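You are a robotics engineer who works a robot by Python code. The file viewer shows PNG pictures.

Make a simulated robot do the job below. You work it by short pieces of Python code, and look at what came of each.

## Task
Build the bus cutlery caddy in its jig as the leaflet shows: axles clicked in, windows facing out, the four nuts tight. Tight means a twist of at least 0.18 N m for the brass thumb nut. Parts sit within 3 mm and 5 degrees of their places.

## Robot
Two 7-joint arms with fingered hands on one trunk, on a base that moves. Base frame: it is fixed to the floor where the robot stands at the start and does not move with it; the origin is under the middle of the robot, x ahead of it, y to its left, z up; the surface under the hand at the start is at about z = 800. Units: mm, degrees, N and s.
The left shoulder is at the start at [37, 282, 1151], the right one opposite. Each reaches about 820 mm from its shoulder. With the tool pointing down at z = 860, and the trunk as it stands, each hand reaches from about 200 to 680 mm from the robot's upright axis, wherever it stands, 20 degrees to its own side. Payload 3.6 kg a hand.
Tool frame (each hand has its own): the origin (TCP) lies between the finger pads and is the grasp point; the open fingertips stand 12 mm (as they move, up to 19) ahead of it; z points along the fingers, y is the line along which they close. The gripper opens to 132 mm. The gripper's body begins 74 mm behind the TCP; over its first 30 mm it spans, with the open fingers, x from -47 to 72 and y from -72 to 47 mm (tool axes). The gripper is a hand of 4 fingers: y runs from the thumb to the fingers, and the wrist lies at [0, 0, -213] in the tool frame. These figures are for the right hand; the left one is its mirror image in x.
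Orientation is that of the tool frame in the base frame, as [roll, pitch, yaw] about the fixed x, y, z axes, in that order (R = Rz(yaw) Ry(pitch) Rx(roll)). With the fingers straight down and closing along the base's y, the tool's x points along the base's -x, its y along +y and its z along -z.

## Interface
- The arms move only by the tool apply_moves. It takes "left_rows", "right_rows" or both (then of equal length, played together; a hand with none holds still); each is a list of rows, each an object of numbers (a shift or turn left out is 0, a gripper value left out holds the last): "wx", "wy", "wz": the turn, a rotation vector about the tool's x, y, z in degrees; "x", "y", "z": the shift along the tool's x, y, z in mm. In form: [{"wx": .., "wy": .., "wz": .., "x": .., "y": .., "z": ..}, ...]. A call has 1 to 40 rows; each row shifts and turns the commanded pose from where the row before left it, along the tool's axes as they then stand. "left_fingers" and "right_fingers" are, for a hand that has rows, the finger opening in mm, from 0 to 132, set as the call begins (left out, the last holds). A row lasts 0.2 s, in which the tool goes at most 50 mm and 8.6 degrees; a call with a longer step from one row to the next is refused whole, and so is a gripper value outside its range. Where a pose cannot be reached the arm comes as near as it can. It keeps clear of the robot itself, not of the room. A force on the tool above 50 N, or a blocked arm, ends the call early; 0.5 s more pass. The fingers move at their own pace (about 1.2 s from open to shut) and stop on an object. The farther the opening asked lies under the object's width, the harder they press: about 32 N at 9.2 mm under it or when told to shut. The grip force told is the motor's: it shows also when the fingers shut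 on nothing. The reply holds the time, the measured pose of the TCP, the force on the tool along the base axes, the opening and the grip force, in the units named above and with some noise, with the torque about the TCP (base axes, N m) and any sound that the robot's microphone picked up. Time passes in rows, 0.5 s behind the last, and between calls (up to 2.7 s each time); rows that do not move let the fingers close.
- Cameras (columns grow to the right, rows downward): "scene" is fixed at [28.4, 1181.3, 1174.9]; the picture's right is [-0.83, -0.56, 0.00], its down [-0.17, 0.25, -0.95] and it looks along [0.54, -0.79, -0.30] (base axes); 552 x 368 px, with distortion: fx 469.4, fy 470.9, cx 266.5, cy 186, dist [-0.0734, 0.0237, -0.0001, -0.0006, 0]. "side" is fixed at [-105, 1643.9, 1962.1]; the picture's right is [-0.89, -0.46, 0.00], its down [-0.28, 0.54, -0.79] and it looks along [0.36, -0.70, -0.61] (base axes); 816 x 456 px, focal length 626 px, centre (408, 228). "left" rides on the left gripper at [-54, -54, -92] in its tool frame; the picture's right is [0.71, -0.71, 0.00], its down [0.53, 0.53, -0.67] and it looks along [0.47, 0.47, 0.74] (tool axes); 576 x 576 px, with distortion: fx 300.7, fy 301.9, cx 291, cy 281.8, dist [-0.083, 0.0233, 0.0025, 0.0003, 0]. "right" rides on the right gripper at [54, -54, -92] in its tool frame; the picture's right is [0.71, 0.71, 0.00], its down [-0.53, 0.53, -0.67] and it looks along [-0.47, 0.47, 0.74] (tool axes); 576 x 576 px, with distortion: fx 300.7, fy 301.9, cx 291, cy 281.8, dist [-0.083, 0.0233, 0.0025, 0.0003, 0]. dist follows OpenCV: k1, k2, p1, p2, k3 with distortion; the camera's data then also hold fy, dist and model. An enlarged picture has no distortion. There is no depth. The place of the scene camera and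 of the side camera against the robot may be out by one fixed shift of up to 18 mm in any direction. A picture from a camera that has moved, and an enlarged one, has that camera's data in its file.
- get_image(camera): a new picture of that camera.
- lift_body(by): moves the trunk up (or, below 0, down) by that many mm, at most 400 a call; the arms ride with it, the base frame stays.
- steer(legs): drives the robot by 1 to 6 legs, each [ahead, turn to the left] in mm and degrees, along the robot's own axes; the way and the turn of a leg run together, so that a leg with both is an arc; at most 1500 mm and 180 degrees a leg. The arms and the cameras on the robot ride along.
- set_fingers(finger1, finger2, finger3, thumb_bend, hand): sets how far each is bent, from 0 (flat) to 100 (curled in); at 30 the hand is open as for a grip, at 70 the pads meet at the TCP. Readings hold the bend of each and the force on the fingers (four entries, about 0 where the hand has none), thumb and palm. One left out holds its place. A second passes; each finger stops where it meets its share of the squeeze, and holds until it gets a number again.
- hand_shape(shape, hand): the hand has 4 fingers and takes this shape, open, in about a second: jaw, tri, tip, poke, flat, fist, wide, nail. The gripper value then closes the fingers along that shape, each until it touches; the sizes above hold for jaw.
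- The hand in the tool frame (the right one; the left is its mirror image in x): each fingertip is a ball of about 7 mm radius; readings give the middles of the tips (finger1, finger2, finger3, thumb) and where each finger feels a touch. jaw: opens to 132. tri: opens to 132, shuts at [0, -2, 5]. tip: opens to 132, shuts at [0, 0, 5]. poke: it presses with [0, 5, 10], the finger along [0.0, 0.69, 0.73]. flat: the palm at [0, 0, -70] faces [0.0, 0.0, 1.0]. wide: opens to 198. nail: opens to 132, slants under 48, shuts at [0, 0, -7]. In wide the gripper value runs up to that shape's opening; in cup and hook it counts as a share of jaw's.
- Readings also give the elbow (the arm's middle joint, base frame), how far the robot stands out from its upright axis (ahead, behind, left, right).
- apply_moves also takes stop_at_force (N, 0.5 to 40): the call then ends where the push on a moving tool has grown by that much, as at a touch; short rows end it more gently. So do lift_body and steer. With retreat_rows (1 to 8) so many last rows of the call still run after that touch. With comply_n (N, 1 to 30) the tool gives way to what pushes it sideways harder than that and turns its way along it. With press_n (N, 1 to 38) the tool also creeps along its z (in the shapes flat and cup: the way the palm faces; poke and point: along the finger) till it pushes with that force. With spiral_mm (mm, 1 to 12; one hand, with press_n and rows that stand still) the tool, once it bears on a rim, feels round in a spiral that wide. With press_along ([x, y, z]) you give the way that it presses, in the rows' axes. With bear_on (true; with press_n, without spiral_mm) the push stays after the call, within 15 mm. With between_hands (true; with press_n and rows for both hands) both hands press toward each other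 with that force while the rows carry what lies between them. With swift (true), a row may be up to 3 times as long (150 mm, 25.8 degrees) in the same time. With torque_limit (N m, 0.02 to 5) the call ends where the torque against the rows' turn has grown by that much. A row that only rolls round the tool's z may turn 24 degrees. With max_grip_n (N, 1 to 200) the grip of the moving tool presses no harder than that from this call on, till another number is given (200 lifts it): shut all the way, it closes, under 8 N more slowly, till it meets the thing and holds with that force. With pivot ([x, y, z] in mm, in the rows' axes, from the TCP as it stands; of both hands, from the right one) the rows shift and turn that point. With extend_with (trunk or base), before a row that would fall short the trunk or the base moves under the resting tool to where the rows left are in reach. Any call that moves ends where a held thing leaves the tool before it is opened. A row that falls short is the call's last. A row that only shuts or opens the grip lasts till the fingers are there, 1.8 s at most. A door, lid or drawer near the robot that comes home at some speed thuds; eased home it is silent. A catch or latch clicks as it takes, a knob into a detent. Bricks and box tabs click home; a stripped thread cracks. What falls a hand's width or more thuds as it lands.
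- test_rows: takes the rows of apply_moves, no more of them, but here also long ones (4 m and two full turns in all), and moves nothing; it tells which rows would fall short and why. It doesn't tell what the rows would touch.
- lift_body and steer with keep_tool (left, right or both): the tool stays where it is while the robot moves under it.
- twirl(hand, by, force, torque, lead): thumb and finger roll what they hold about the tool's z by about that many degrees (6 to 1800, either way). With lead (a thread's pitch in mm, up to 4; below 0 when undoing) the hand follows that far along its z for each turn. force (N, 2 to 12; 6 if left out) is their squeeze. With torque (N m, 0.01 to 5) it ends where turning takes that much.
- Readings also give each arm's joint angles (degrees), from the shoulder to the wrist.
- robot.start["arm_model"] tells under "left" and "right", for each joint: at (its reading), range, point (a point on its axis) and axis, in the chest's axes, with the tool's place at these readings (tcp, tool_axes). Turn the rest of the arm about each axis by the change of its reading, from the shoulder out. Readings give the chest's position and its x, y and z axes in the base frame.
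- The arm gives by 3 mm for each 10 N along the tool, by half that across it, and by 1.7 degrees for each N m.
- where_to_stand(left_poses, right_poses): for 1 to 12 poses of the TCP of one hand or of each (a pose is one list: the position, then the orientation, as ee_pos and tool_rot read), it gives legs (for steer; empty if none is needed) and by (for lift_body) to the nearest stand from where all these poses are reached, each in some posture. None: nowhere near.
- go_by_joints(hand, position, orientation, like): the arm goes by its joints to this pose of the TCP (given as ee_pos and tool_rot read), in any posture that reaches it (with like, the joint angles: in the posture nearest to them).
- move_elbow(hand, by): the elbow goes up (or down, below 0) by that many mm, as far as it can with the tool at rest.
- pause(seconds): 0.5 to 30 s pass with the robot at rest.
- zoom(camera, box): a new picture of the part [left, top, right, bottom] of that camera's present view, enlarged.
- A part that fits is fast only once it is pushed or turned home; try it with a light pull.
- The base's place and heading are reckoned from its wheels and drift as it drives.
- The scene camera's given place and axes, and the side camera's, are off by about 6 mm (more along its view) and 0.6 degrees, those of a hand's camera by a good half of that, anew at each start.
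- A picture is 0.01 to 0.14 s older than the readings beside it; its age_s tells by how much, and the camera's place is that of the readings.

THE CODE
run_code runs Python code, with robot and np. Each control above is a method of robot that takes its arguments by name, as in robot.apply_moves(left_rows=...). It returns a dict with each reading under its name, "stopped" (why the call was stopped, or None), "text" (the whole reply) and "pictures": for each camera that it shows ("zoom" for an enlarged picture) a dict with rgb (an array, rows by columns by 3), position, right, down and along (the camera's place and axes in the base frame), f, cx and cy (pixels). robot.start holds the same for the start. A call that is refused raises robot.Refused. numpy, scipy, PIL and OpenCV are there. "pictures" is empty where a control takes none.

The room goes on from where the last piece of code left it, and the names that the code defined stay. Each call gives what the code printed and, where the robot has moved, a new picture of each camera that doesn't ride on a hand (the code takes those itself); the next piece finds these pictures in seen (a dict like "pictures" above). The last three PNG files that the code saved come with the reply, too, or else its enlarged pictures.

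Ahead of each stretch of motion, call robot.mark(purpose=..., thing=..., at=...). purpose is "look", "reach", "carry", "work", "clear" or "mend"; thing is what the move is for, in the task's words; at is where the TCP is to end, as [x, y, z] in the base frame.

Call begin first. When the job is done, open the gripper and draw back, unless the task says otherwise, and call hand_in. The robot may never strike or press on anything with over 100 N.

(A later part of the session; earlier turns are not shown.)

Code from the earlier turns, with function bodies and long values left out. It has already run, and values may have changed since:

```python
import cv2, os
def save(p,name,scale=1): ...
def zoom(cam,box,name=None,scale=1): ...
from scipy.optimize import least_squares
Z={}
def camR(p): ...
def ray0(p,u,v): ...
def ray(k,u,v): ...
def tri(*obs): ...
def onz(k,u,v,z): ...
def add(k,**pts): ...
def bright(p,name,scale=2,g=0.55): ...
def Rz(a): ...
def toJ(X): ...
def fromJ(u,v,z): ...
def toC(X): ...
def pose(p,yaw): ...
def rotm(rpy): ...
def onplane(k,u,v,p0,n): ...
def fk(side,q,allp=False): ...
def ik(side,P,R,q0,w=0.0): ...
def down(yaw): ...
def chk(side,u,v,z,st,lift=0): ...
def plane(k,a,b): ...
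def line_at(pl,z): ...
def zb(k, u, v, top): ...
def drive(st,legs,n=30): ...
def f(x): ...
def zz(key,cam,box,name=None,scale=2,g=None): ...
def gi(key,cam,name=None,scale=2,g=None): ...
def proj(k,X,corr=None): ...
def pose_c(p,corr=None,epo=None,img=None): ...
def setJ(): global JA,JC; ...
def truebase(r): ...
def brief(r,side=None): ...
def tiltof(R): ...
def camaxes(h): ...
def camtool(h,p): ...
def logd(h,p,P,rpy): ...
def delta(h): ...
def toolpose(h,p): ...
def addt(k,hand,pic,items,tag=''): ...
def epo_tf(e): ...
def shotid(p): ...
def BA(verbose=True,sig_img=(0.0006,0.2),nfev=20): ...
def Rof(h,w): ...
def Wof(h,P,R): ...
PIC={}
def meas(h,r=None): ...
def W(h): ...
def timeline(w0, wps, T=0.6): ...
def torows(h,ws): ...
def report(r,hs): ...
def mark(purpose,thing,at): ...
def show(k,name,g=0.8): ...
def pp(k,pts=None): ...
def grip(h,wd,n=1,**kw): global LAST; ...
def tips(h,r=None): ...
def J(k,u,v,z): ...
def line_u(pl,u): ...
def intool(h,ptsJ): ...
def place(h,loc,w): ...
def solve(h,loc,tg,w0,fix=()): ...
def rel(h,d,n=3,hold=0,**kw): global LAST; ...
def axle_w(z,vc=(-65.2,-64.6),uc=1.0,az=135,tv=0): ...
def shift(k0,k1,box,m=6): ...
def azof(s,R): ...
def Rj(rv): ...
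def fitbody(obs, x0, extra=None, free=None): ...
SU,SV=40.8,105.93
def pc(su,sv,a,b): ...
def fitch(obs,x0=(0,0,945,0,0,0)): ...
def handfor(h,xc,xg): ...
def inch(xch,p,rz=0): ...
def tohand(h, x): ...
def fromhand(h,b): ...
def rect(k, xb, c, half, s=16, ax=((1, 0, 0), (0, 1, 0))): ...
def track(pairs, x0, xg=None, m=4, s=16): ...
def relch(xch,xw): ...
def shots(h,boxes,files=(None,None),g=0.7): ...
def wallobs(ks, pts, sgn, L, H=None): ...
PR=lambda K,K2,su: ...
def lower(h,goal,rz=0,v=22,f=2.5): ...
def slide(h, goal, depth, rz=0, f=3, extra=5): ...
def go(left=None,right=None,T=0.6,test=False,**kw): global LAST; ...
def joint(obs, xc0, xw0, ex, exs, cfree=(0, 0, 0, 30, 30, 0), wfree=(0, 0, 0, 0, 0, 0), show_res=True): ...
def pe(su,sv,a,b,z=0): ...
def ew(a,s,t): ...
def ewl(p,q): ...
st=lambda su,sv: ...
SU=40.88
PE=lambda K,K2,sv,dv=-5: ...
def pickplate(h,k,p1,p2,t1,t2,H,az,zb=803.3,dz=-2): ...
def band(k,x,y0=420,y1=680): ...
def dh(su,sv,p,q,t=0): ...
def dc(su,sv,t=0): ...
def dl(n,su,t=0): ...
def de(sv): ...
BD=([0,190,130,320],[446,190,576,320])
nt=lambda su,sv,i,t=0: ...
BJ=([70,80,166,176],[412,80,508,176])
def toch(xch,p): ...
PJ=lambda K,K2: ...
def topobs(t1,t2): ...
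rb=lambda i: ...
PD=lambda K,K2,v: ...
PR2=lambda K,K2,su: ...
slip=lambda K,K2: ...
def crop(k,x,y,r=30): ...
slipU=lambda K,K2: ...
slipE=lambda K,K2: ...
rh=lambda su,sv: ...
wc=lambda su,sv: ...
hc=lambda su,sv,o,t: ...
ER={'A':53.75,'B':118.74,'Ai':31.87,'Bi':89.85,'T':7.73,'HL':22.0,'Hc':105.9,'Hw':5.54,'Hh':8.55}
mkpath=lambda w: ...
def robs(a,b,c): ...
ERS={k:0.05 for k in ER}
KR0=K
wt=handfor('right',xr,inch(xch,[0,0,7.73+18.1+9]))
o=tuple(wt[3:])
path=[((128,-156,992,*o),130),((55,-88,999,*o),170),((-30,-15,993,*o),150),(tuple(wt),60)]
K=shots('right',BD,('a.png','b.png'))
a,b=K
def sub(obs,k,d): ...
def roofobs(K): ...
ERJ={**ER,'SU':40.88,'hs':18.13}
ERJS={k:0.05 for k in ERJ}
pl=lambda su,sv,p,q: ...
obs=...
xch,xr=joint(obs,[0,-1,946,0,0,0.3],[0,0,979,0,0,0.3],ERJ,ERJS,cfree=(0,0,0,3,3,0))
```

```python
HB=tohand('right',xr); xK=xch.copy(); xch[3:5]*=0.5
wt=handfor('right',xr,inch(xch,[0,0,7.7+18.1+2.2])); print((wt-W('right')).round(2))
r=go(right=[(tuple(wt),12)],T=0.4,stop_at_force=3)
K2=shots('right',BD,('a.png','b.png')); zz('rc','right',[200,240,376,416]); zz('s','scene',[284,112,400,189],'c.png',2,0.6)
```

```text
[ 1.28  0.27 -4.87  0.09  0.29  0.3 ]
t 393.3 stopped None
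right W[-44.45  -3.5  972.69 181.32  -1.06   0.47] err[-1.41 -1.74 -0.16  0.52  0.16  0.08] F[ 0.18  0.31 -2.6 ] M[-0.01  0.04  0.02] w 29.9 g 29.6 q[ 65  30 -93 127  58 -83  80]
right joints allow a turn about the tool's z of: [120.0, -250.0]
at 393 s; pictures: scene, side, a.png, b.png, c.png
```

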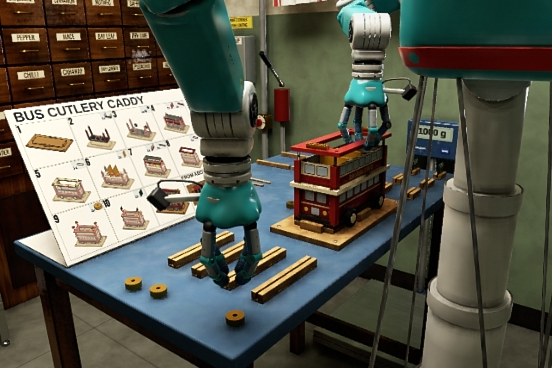

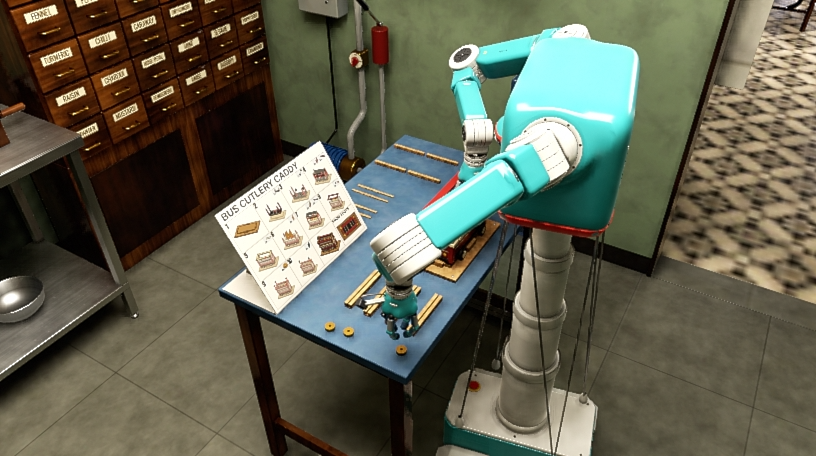

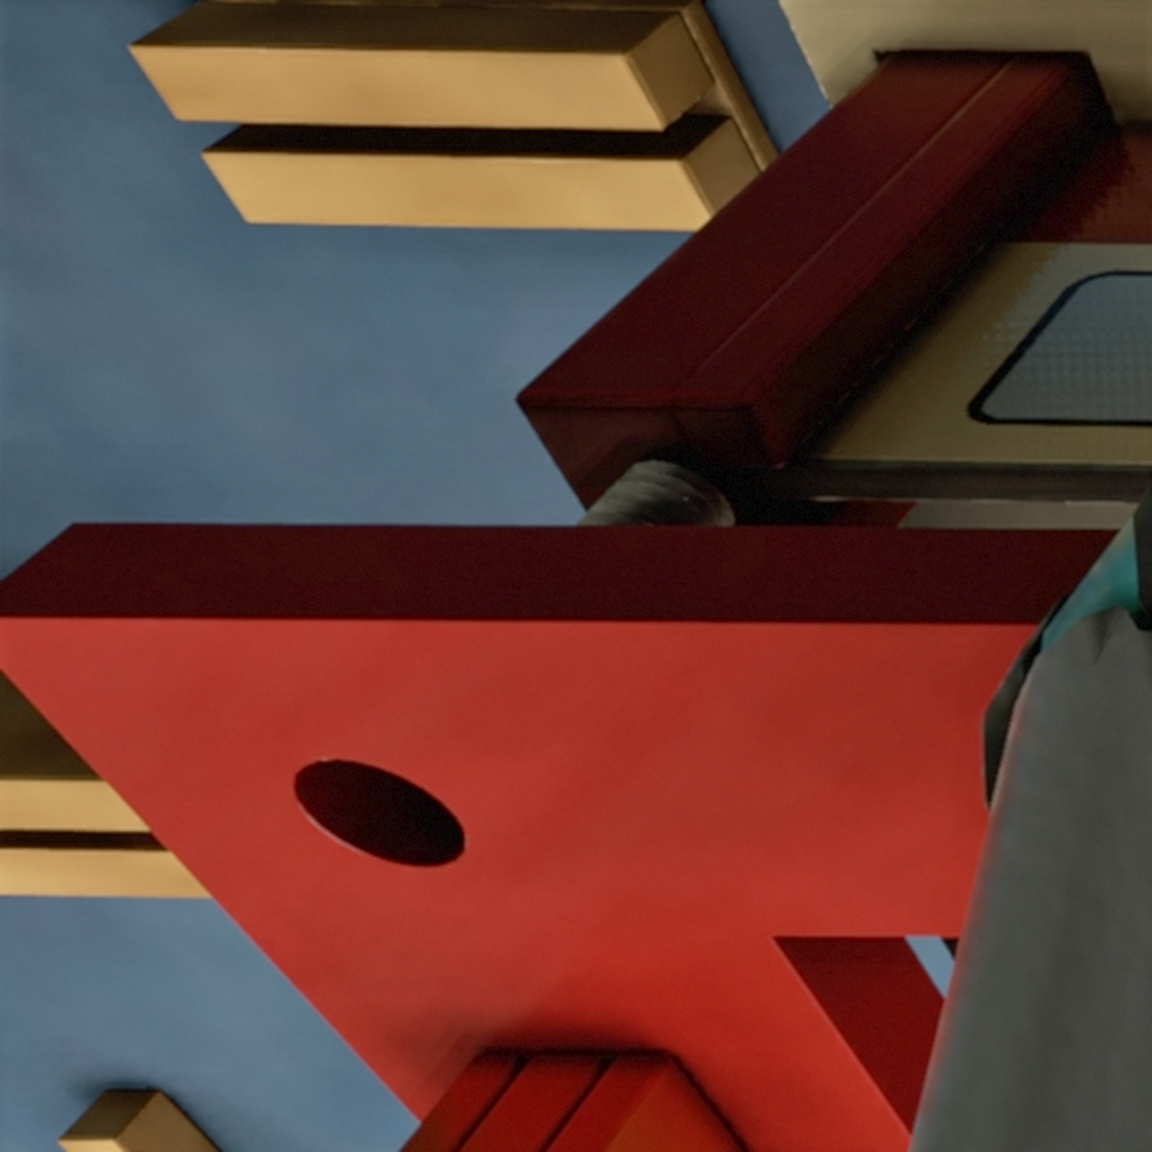

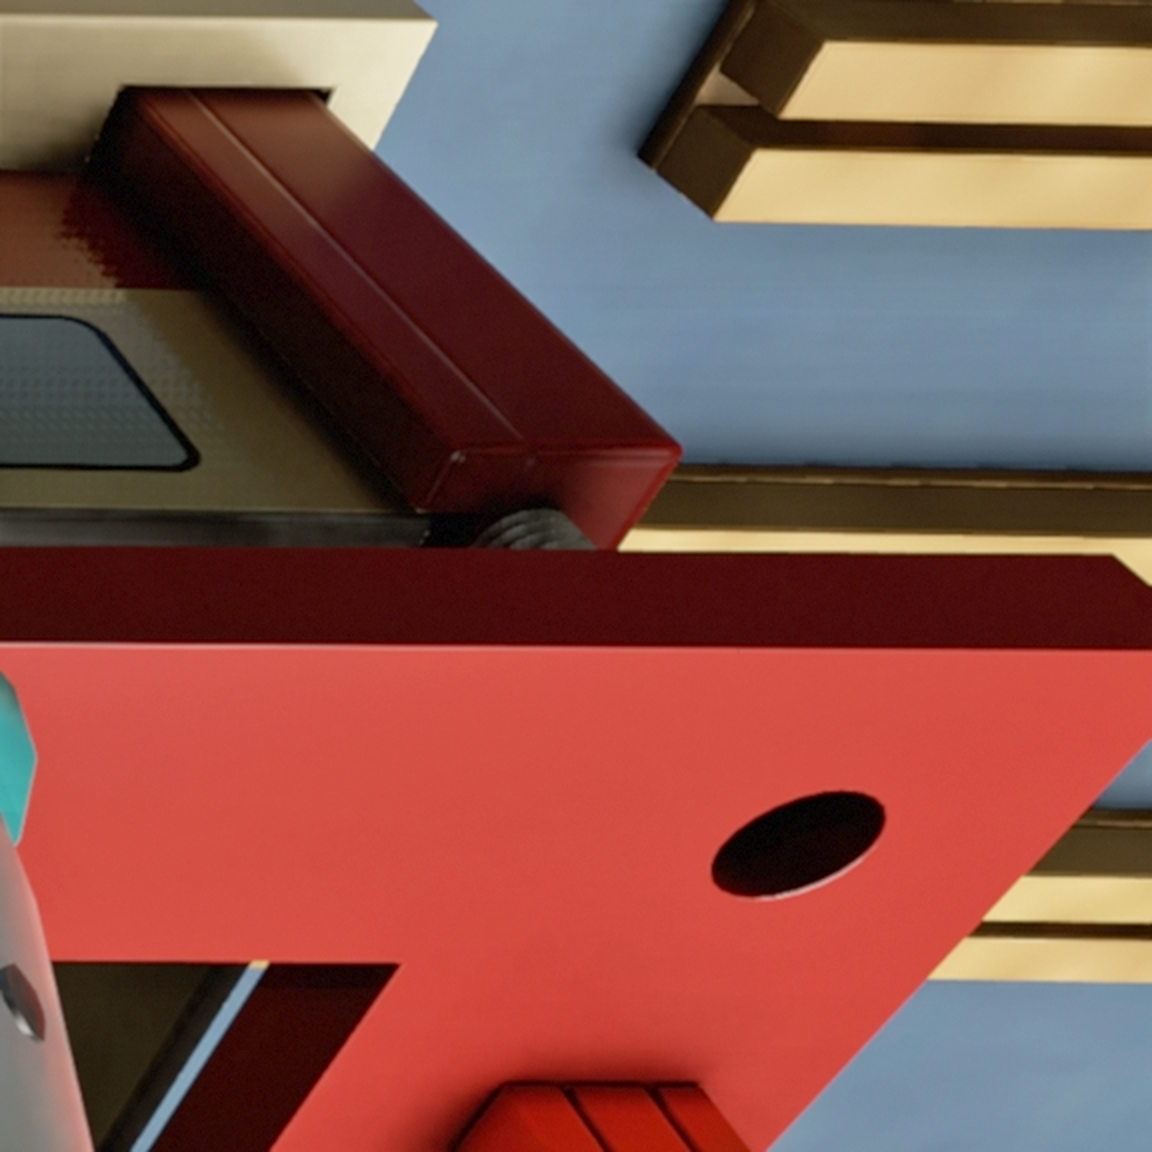

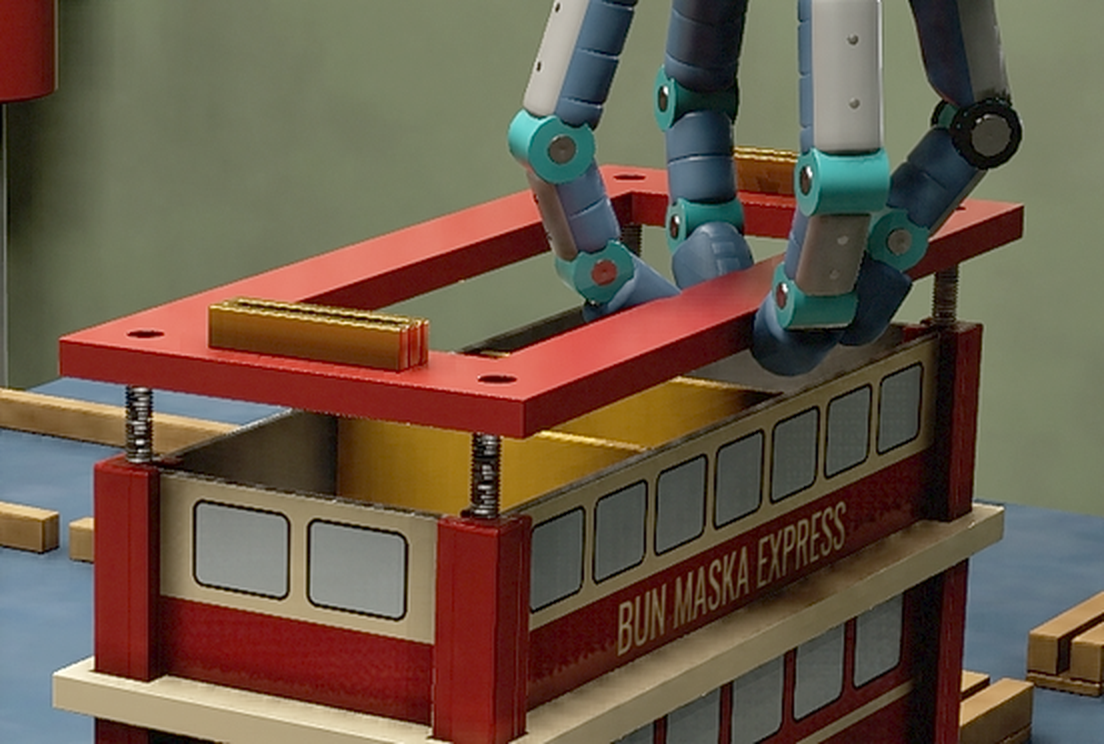

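```python
a,b=K2
SS=[('c','s',(140,375),st(1,1)),('c','s',(487,428),st(-1,1)),('c','s',(947,253),st(-1,-1))]
obs=roofobs(K2)+[('c',a,(515,400),pe(-1,-1,-6.8,-6.8)),('c',a,(754,405),pe(-1,-1,-6.8,6.8)),('c',a,(588,511),pl(-1,-1,(-6.8,-6.8),(6.8,-6.8))),('c',a,(830,106),pl(-1,-1,(-6.8,-6.8,0),(-6.8,-6.8,-40))),
('c',b,(684,449),pe(-1,1,-6.8,6.8)),('c',b,(452,446),pe(-1,1,-6.8,-6.8)),('c',b,(620,545),pl(-1,1,(-6.8,6.8),(6.8,6.8))),('c',b,(374,151),pl(-1,1,(-6.8,6.8,0),(-6.8,6.8,-40)))]
obs+=SS+[('w','s',p,m) for p,m in [((146,334),rh(1,1)),((498,379),rh(-1,1)),((630,177),rh(1,-1)),((60,338),dc(1,1)),((524,401),dc(-1,1)),((524,439),dc(-1,1,1)),((60,375),dc(1,1,1)),((1024,204),dc(-1,-1))]]
xch,xr=joint(obs,[0,-1,946,0,0,0.3],[0,0,974,0,0,0.3],ERJ,ERJS,cfree=(0,0,0,3,3,0))
def holes():
    for su in(-1,1):
        for sv in(-1,1):
            p=xr[:3]+Rj(xr[3:])@np.array([su*SU,sv*SV,-7.7]); print(su,sv,(Rj(xch[3:]).T@(p-xch[:3])-[su*SU,sv*SV,18.1]).round(2))
holes()
```

```text
chassis [  0.55  -0.86 945.4   -0.08   0.1    0.42] part [ -0.09  -1.39 973.18  -0.05   0.28   0.89] {'A': np.float64(53.75), 'B': np.float64(118.73), 'Ai': np.float64(31.87), 'Bi': np.float64(89.88), 'T': np.float64(7.66), 'HL': np.float64(22.0), 'Hc': np.float64(105.9), 'Hw': np.float64(5.54), 'Hh': np.float64(8.55), 'SU': np.float64(40.89), 'hs': np.float64(18.14)} off [-0.95  0.42 -0.13]
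rel [-0.69 -0.56 27.78  0.02  0.18  0.47] sd [0.04 0.06 0.03 0.03 0.04 0.03]
[[0, -1], [0, 1], [0, -1], [-1], [2], [0], [-2], [1, 0], [0, 0], [-2, 0], [0], [0], [0], [1], [0], [-1], [2], [1], [-1], [-2], [-1], [1], [2], [1, -1], [-5, -3], [0], [4], [0, 1], [0, 1], [0], [1], [0, 4], [0, 1], [-2, -5], [1, 0], [0, 1], [0, -3], [0, 0], [0, 0], [-1, 1], [1, 0], [-1, -1]]
-1 -1 [ 0.16 -0.89  2.06]
-1 1 [-1.58 -0.9   2.15]
1 -1 [ 0.15 -0.22  1.8 ]
1 1 [-1.59 -0.23  1.89]
at 393 s; pictures: none, as the robot has not moved
```

```python
HB=tohand('right',xr)
wt=handfor('right',xr,inch(xch,[0,0,7.7+18.1+1.2])); print((wt-W('right')).round(2))
dz=lambda z:tuple(wt+np.array([0,0,z,0,0,0]))
r=go(right=[(tuple(wt),3),(dz(-4),7),(dz(-16),18),(dz(-18.8),8)],T=0.4,stop_at_force=4)
print(relch(xch,fromhand('right',HB)).round(2))
K3=shots('right',BD,('a.png','b.png')); zz('s','scene',[284,112,400,189],'c.png',2,0.6)
```

```text
[ 0.67  0.93 -0.92 -0.47 -0.18  0.03]
t 396.4 stopped None
right W[-43.59  -2.43 954.12 180.63  -1.29   0.5 ] err[ 0.19  0.14  1.14 -0.22 -0.05 -0.  ] F[-0.68 -0.34 -1.5 ] M[-0.    0.04  0.01] w 29.9 g 30.2 q[ 64  29 -95 125  55 -82  80]
right joints allow a turn about the tool's z of: [120.0, -230.0]
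[ 0.23 -0.01  9.39  0.01 -0.06 -0.22]
at 396 s; pictures: scene, side, a.png, b.png, c.png
```

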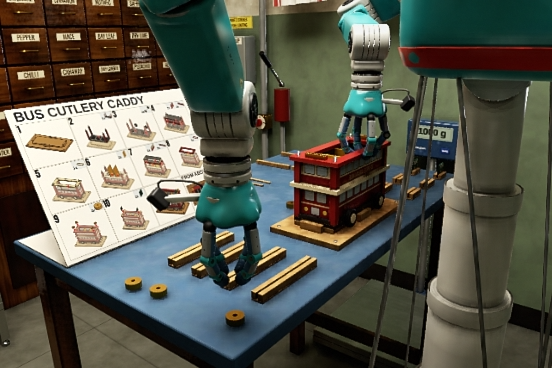

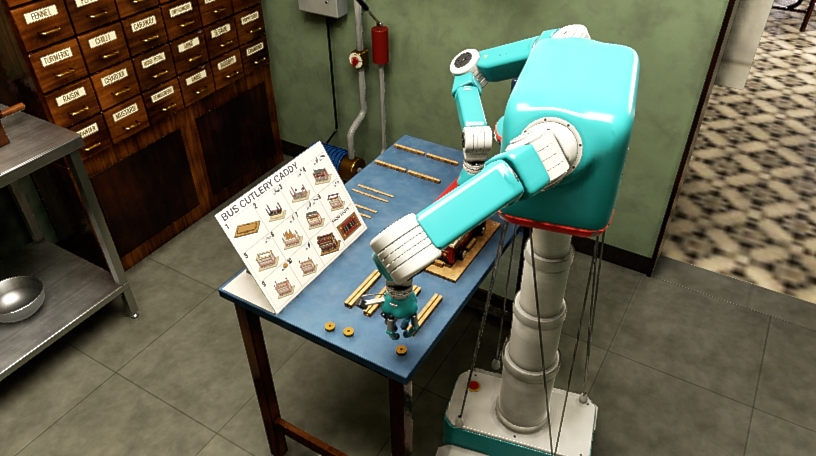

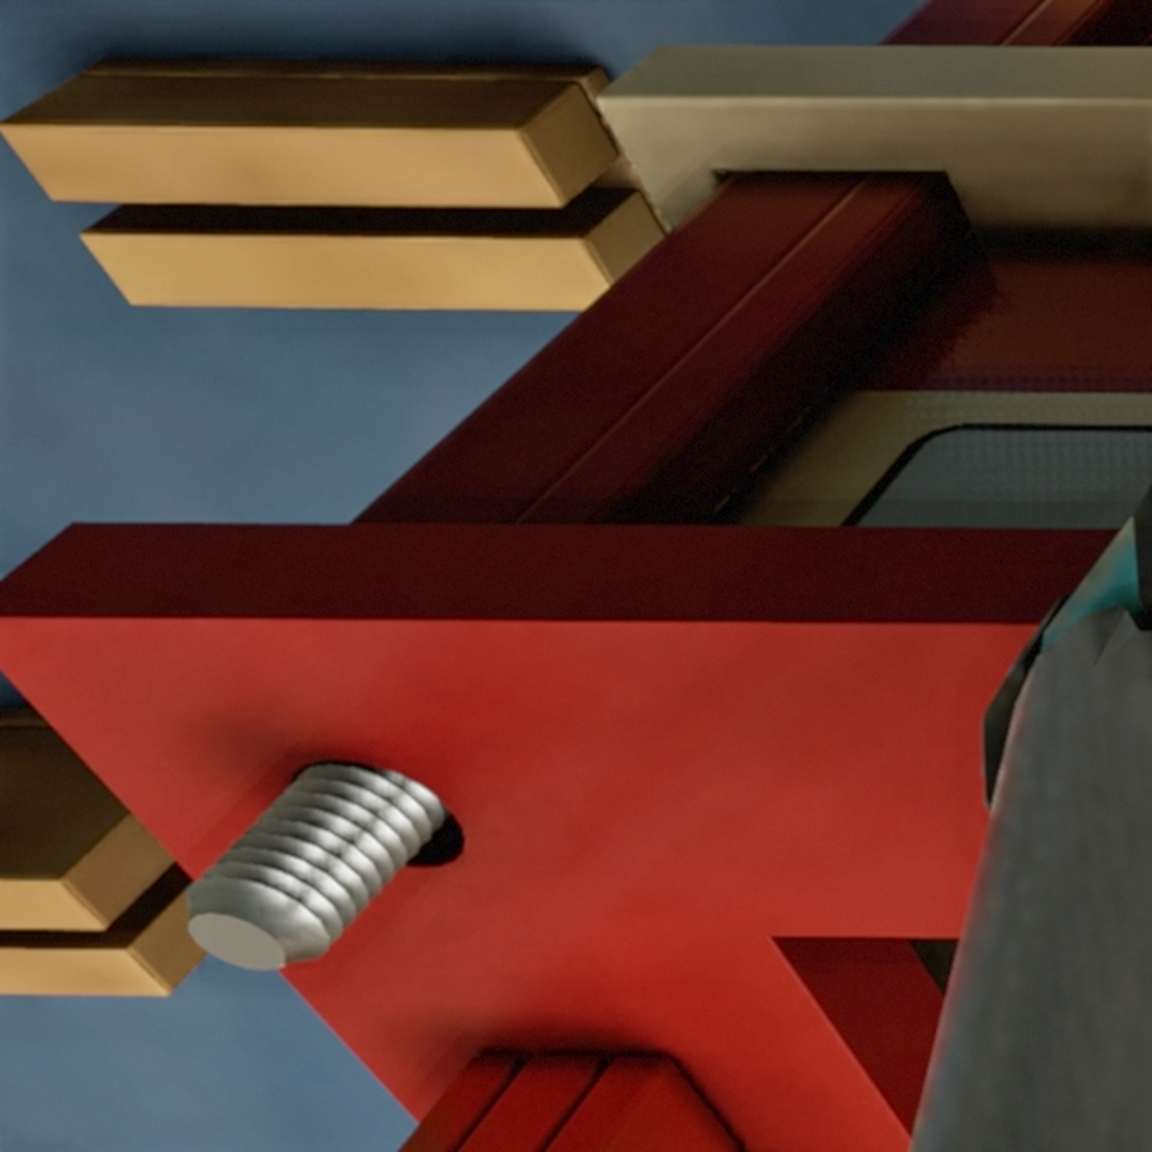

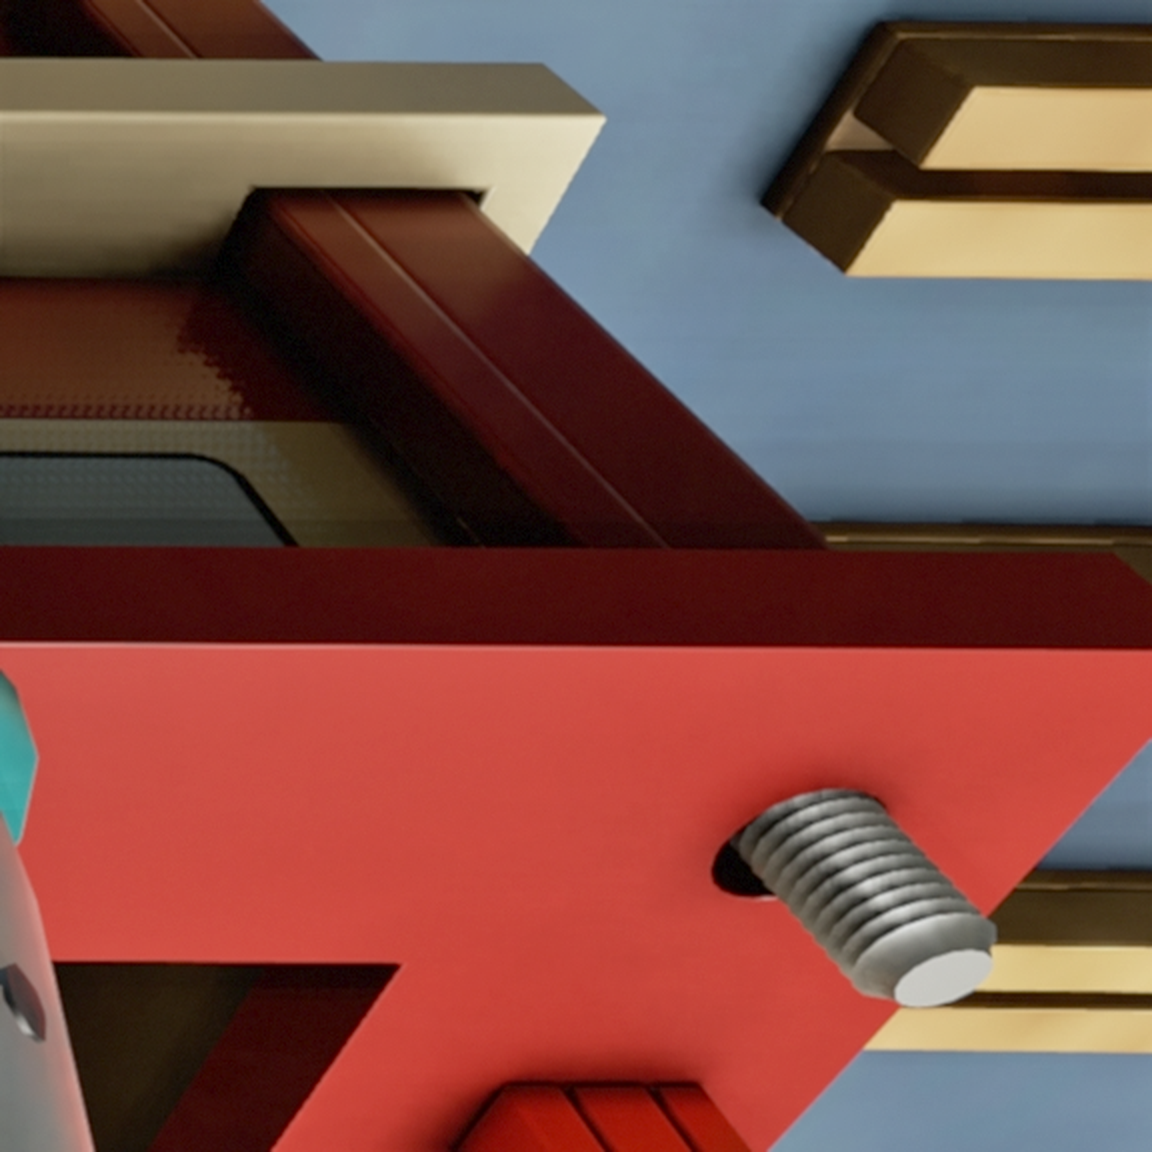

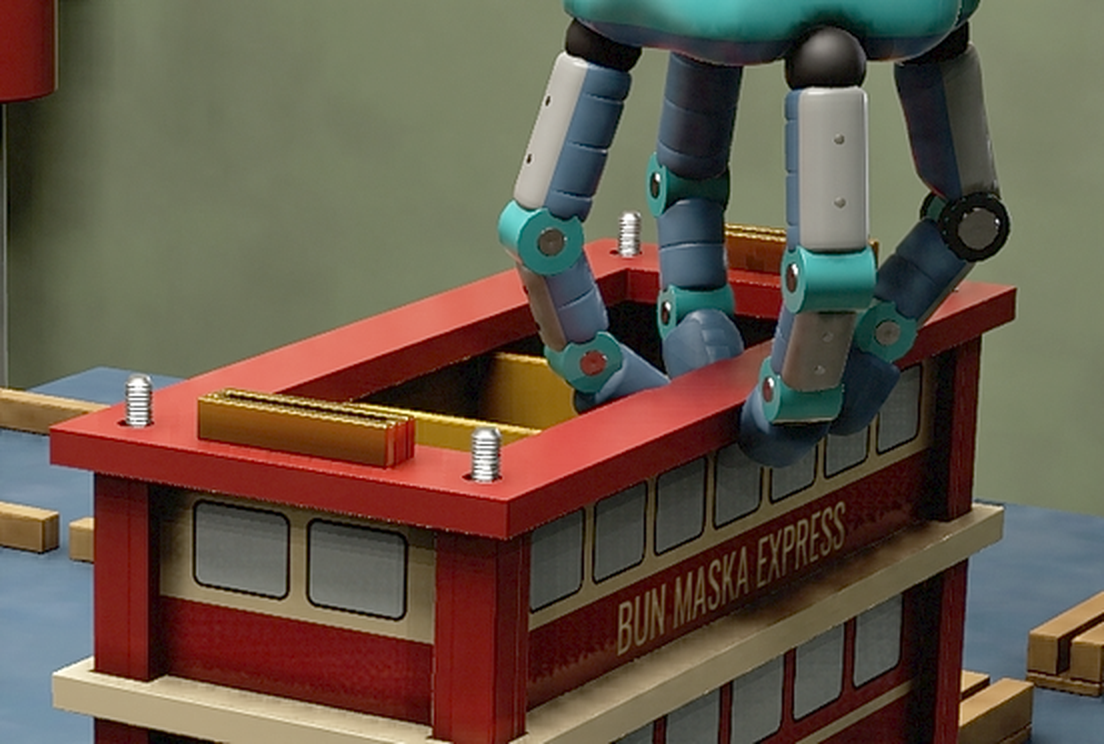

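```python
mark('clear','red roof',(-30,0,990))
r=grip('right',46,n=2)
w=W('right')
r=go(right=[((w[0],w[1],972,*w[3:]),50),((-28,0,992,188),80)],T=0.4)
r=robot.hand_shape(shape='tip',hand='right'); LAST=r; report(r,['right']); tips('right',r)
zz('s','scene',[270,70,430,225],'c.png',2,0.6); show(PIC['right'],'a.png',0.7)
```

```text
t 397.8 stopped None
right W[-43.64  -2.22 953.84 180.64  -1.39   0.49] err[ 0.14  0.34  0.87 -0.21 -0.15 -0.01] F[0.07 0.51 1.  ] M[ 0.04 -0.02 -0.01] w 47.9 g 0.1 q[ 64  28 -95 125  55 -82  80]
right joints allow a turn about the tool's z of: [120.0, -230.0]
tips [[29.6, -0.1, 5.1], [0.1, 30.0, 5.3], [-30.2, 0.0, 5.1], [-0.9, -29.8, 5.4]] forces [0.0, 0.1, 0.0, 0.1, 0.0, 0.0] bend [56.0, 56.0, 56.0, 55.0] {}
t 399.4 stopped None
right W[-27.2   -0.55 991.92 187.83   0.03   0.03] err[ 0.8  -0.55 -0.08 -0.17  0.03  0.03] F[ 0.1   0.01 -0.1 ] M[-0.    0.02  0.  ] w 47.8 g 0.1 q[ 68  32 -91 127  63 -81  70]
right joints allow a turn about the tool's z of: [120.0, -270.0]
t 400.3 stopped None
right W[-27.42  -0.38 992.01 187.81   0.04   0.02] err[ 0.58 -0.38  0.01 -0.19  0.04  0.02] F[ 0.91 -0.14  0.3 ] M[-0.01 -0.01 -0.01] w 128.8 g 0.2 q[ 68  32 -91 127  63 -81  70]
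tips [[90.1, -0.6, -4.9], [-0.2, 71.5, 5.4], [-89.2, 0.4, -2.9], [-0.3, -70.9, 6.0]] forces [0.0, 0.0, 0.0, 0.0, 0.0, 0.0] bend [13.0, 31.0, 13.0, 32.0] {}
at 400 s; pictures: scene, side, c.png, a.png
```

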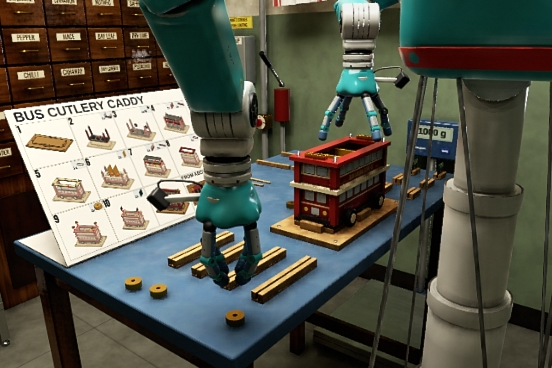

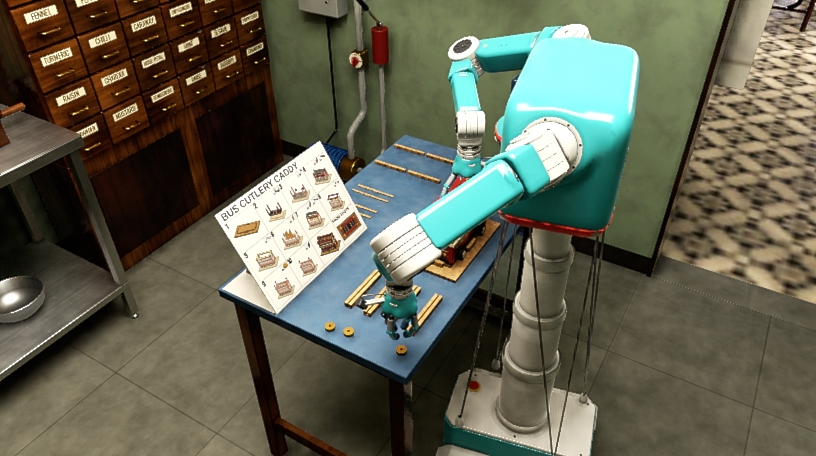

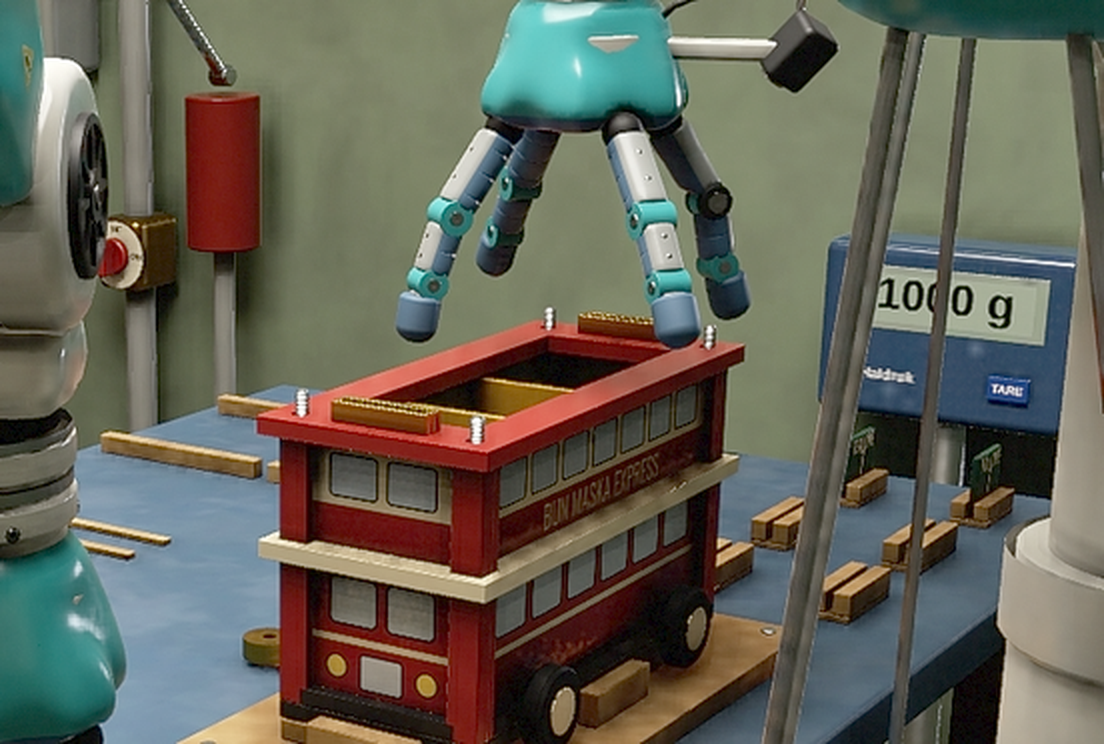

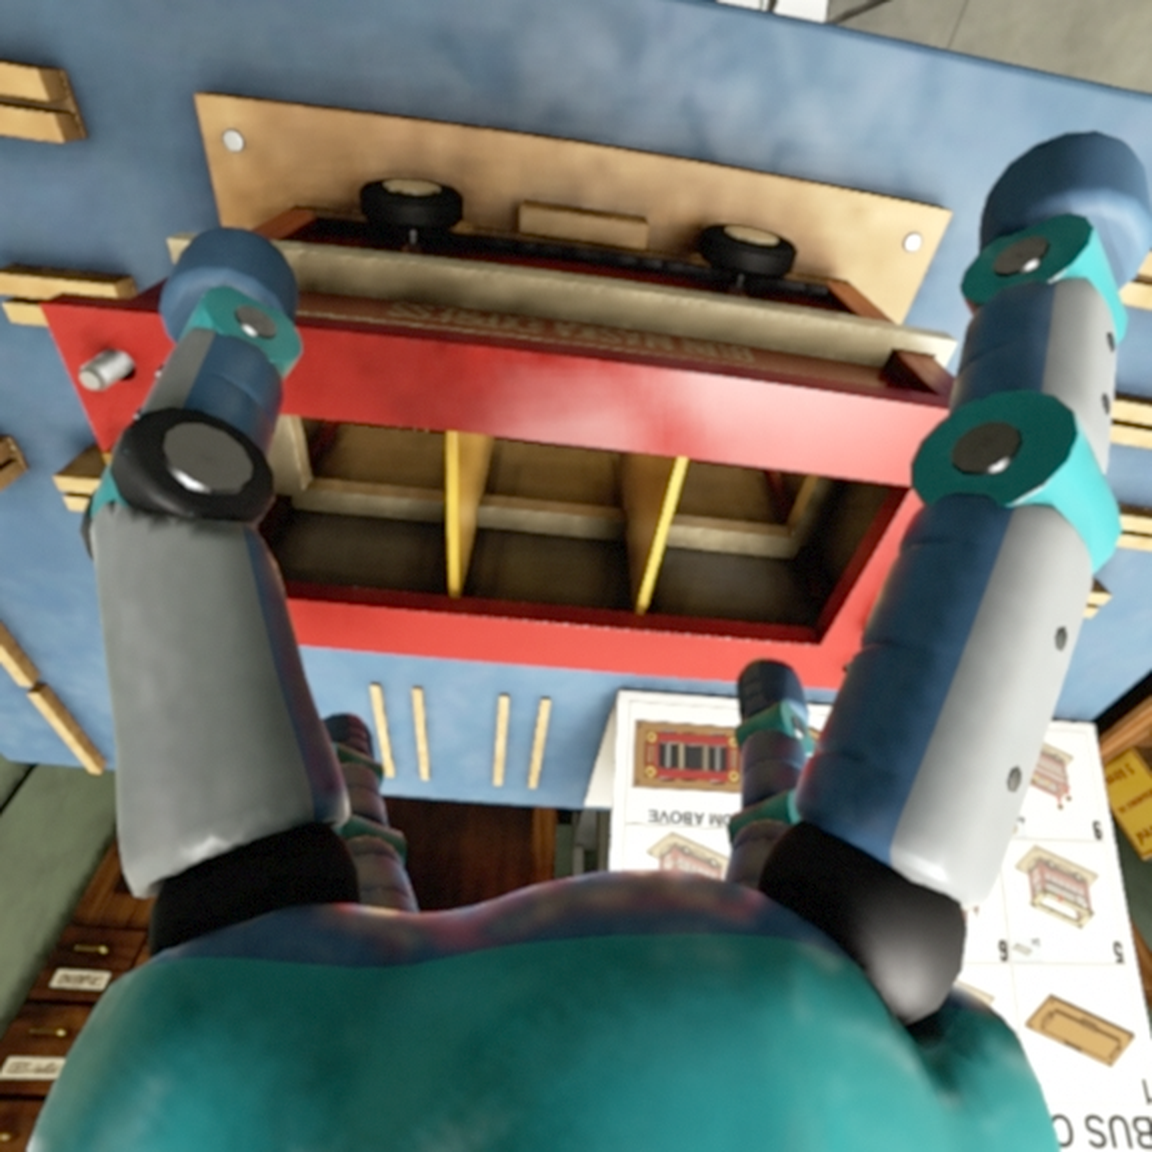

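```python
mark('reach','brass thumb nut',(125.3,8.2,814))
path=[((105,7,995,295),200),((126,8.2,975,315),150),((126,8.2,850,315),150)]
go(right=path,test=2)
r=go(right=path,right_fingers=42); tips('right',r)
zz('n1','right',[200,150,376,326],'a.png',2,0.7); show(PIC['right'],'b.png',0.7)
```

```text
24 rows
every row is in reach
[[-27.4  -0.4 992.  187.8   0.    0. ]
 [-25.8  -0.3 992.  189.1   0.    0. ]
 [-21.2  -0.  992.1 192.8   0.    0. ]
 [-13.7   0.4 992.3 198.9   0.    0. ]
 [ -4.3   0.9 992.5 206.6   0.    0. ]
 [  5.2   1.4 992.7 214.2   0.    0. ]
 [ 14.7   2.  993.  221.9   0.    0. ]
 [ 24.2   2.5 993.2 229.6   0.    0. ]
 [ 33.7   3.  993.4 237.3   0.    0. ]
 [ 43.2   3.6 993.6 245.    0.    0. ]
 [ 52.7   4.1 993.8 252.7   0.    0. ]
 [ 62.2   4.6 994.  260.4   0.    0. ]
 [ 71.7   5.1 994.2 268.1   0.    0. ]
 [ 81.2   5.7 994.5 275.8   0.    0. ]
 [ 90.7   6.2 994.7 283.4   0.    0. ]
 [100.    6.7 993.4 291.1   0.    0. ]
 [108.7   7.2 989.6 298.8   0.    0. ]
 [116.7   7.7 982.6 306.2   0.    0. ]
 [122.3   8.  968.3 311.5   0.    0. ]
 [125.3   8.2 947.4 314.4   0.    0. ]
 [126.    8.2 920.3 315.    0.    0. ]
 [126.    8.2 891.6 315.    0.    0. ]
 [126.    8.2 868.9 315.    0.    0. ]
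 [126.    8.2 855.  315.    0.    0. ]
 [126.    8.2 850.  315.    0.    0. ]]
t 405.5 stopped None
right W[126.54   9.31 848.31 315.1   -0.05   0.33] err[ 0.54  1.11 -1.69  0.1  -0.05  0.33] F[ 0.57  0.54 -0.5 ] M[0.04 0.01 0.  ] w 41.7 g 0.1 q[  68   24 -106   80   74  -53  -90]
right joints allow a turn about the tool's z of: [310.0, -80.0]
tips [[96.0, -0.2, -10.1], [-0.2, 27.7, 5.3], [-93.7, -0.9, -6.8], [-0.1, -28.4, 4.7]] forces [0.0, 0.0, 0.0, 0.0, 0.0, 0.0] bend [4.0, 57.0, 8.0, 58.0] {}
at 406 s; pictures: scene, side, a.png, b.png
```

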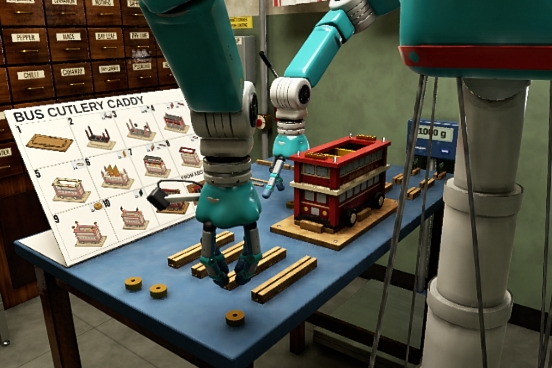

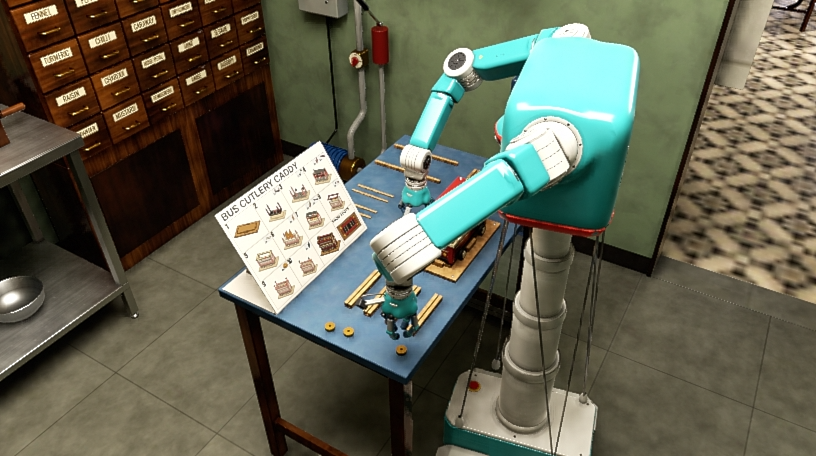

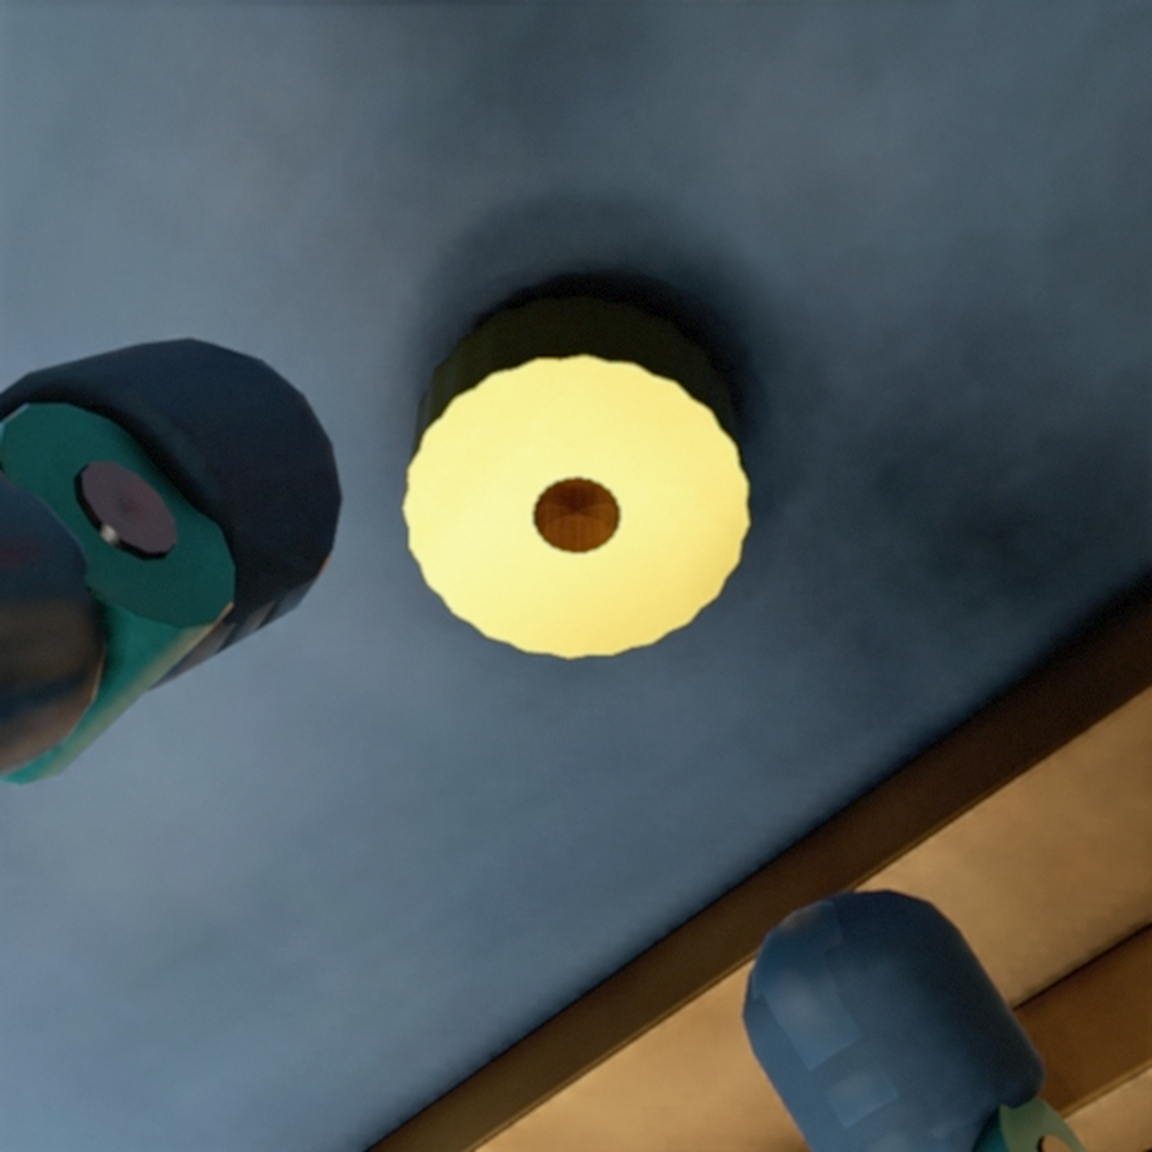

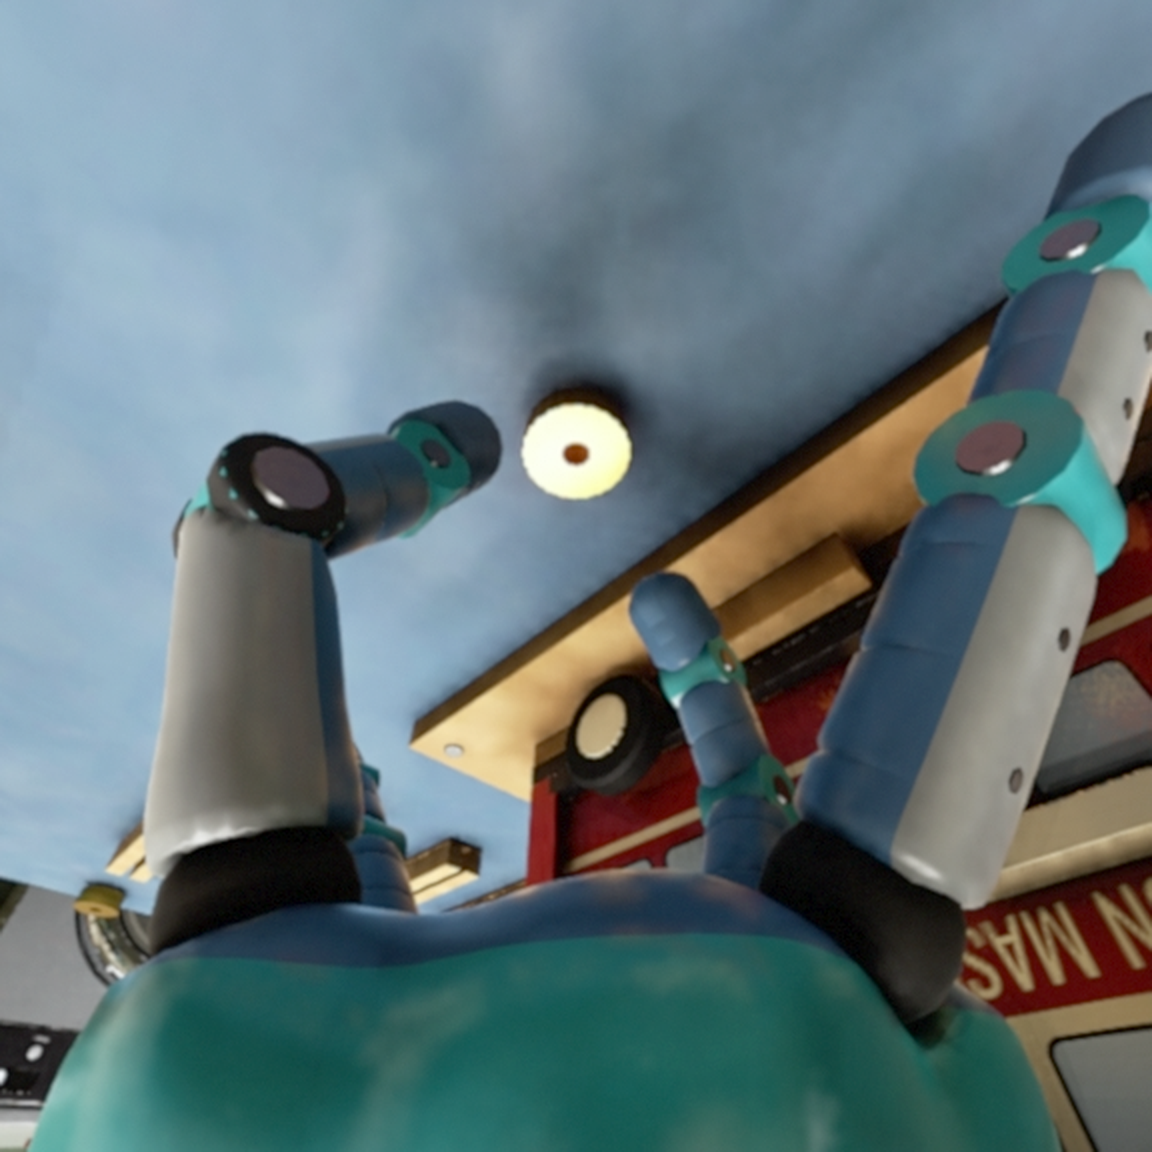

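```python
def nutmask(k,seed=None):
    im=Z[k]['rgb'].astype(float); R,G,B=im[...,0],im[...,1],im[...,2]
    s=(R+G)/2-B*0.8
    if seed is None:
        sb=cv2.GaussianBlur(s,(0,0),8); y,x=np.unravel_index(sb.argmax(),sb.shape)
    else: x,y=seed[0]//2,seed[1]//2
    th=0.55*np.median(s[y-3:y+4,x-3:x+4])
    m=(s>th).astype(np.uint8); n,lab=cv2.connectedComponents(m); m=(lab==lab[y,x]).astype(np.uint8)
    cs,hi=cv2.findContours(m,cv2.RETR_CCOMP,cv2.CHAIN_APPROX_NONE)
    cs=sorted(cs,key=lambda c:-cv2.contourArea(c))
    return [c[:,0,:]*2.+0.5 for c in cs[:2]]
def circ(P):
    f=lambda x:np.hypot(P[:,0]-x[0],P[:,1]-x[1])-x[2]
    s=least_squares(f,[*P[:,:2].mean(0),10],loss='soft_l1',f_scale=0.1); return s.x,np.median(abs(f(s.x)))
def nutfit(k,z,seed=None):
    out=[]
    for c in nutmask(k,seed):
        x,e=circ(np.array([J(k,*p,z) for p in c[::3]])); out.append(x); print(k,z,x.round(2),round(e,2))
    return out
for z in (809.5,811.7): o=nutfit('n1',z)
# bottom rim height from the near silhouette
c=o[0]
for z in (799.5,800.5,801.5,802.5): 
    p=J('n1',577,296,z); print(z,np.hypot(p[0]-c[0],p[1]-c[1]).round(2))
bright(Z['n1'],'a.png',2,0.35)
print([k for k in Z if k.startswith('r_')][-14:])
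```

```text
n1 809.5 [125.3    9.03  13.22] 0.08
n1 809.5 [125.32   9.06   3.42] 0.04
n1 811.7 [126.23   8.07  13.  ] 0.08
n1 811.7 [126.25   8.11   3.36] 0.04
799.5 12.0
800.5 12.47
801.5 12.94
802.5 13.41
['r_101', 'r_102', 'r_103', 'r_104', 'r_105', 'r_106', 'r_107', 'r_108', 'r_109', 'r_110', 'r_111', 'r_112', 'r_113', 'r_114']
at 406 s; pictures: a.png
```

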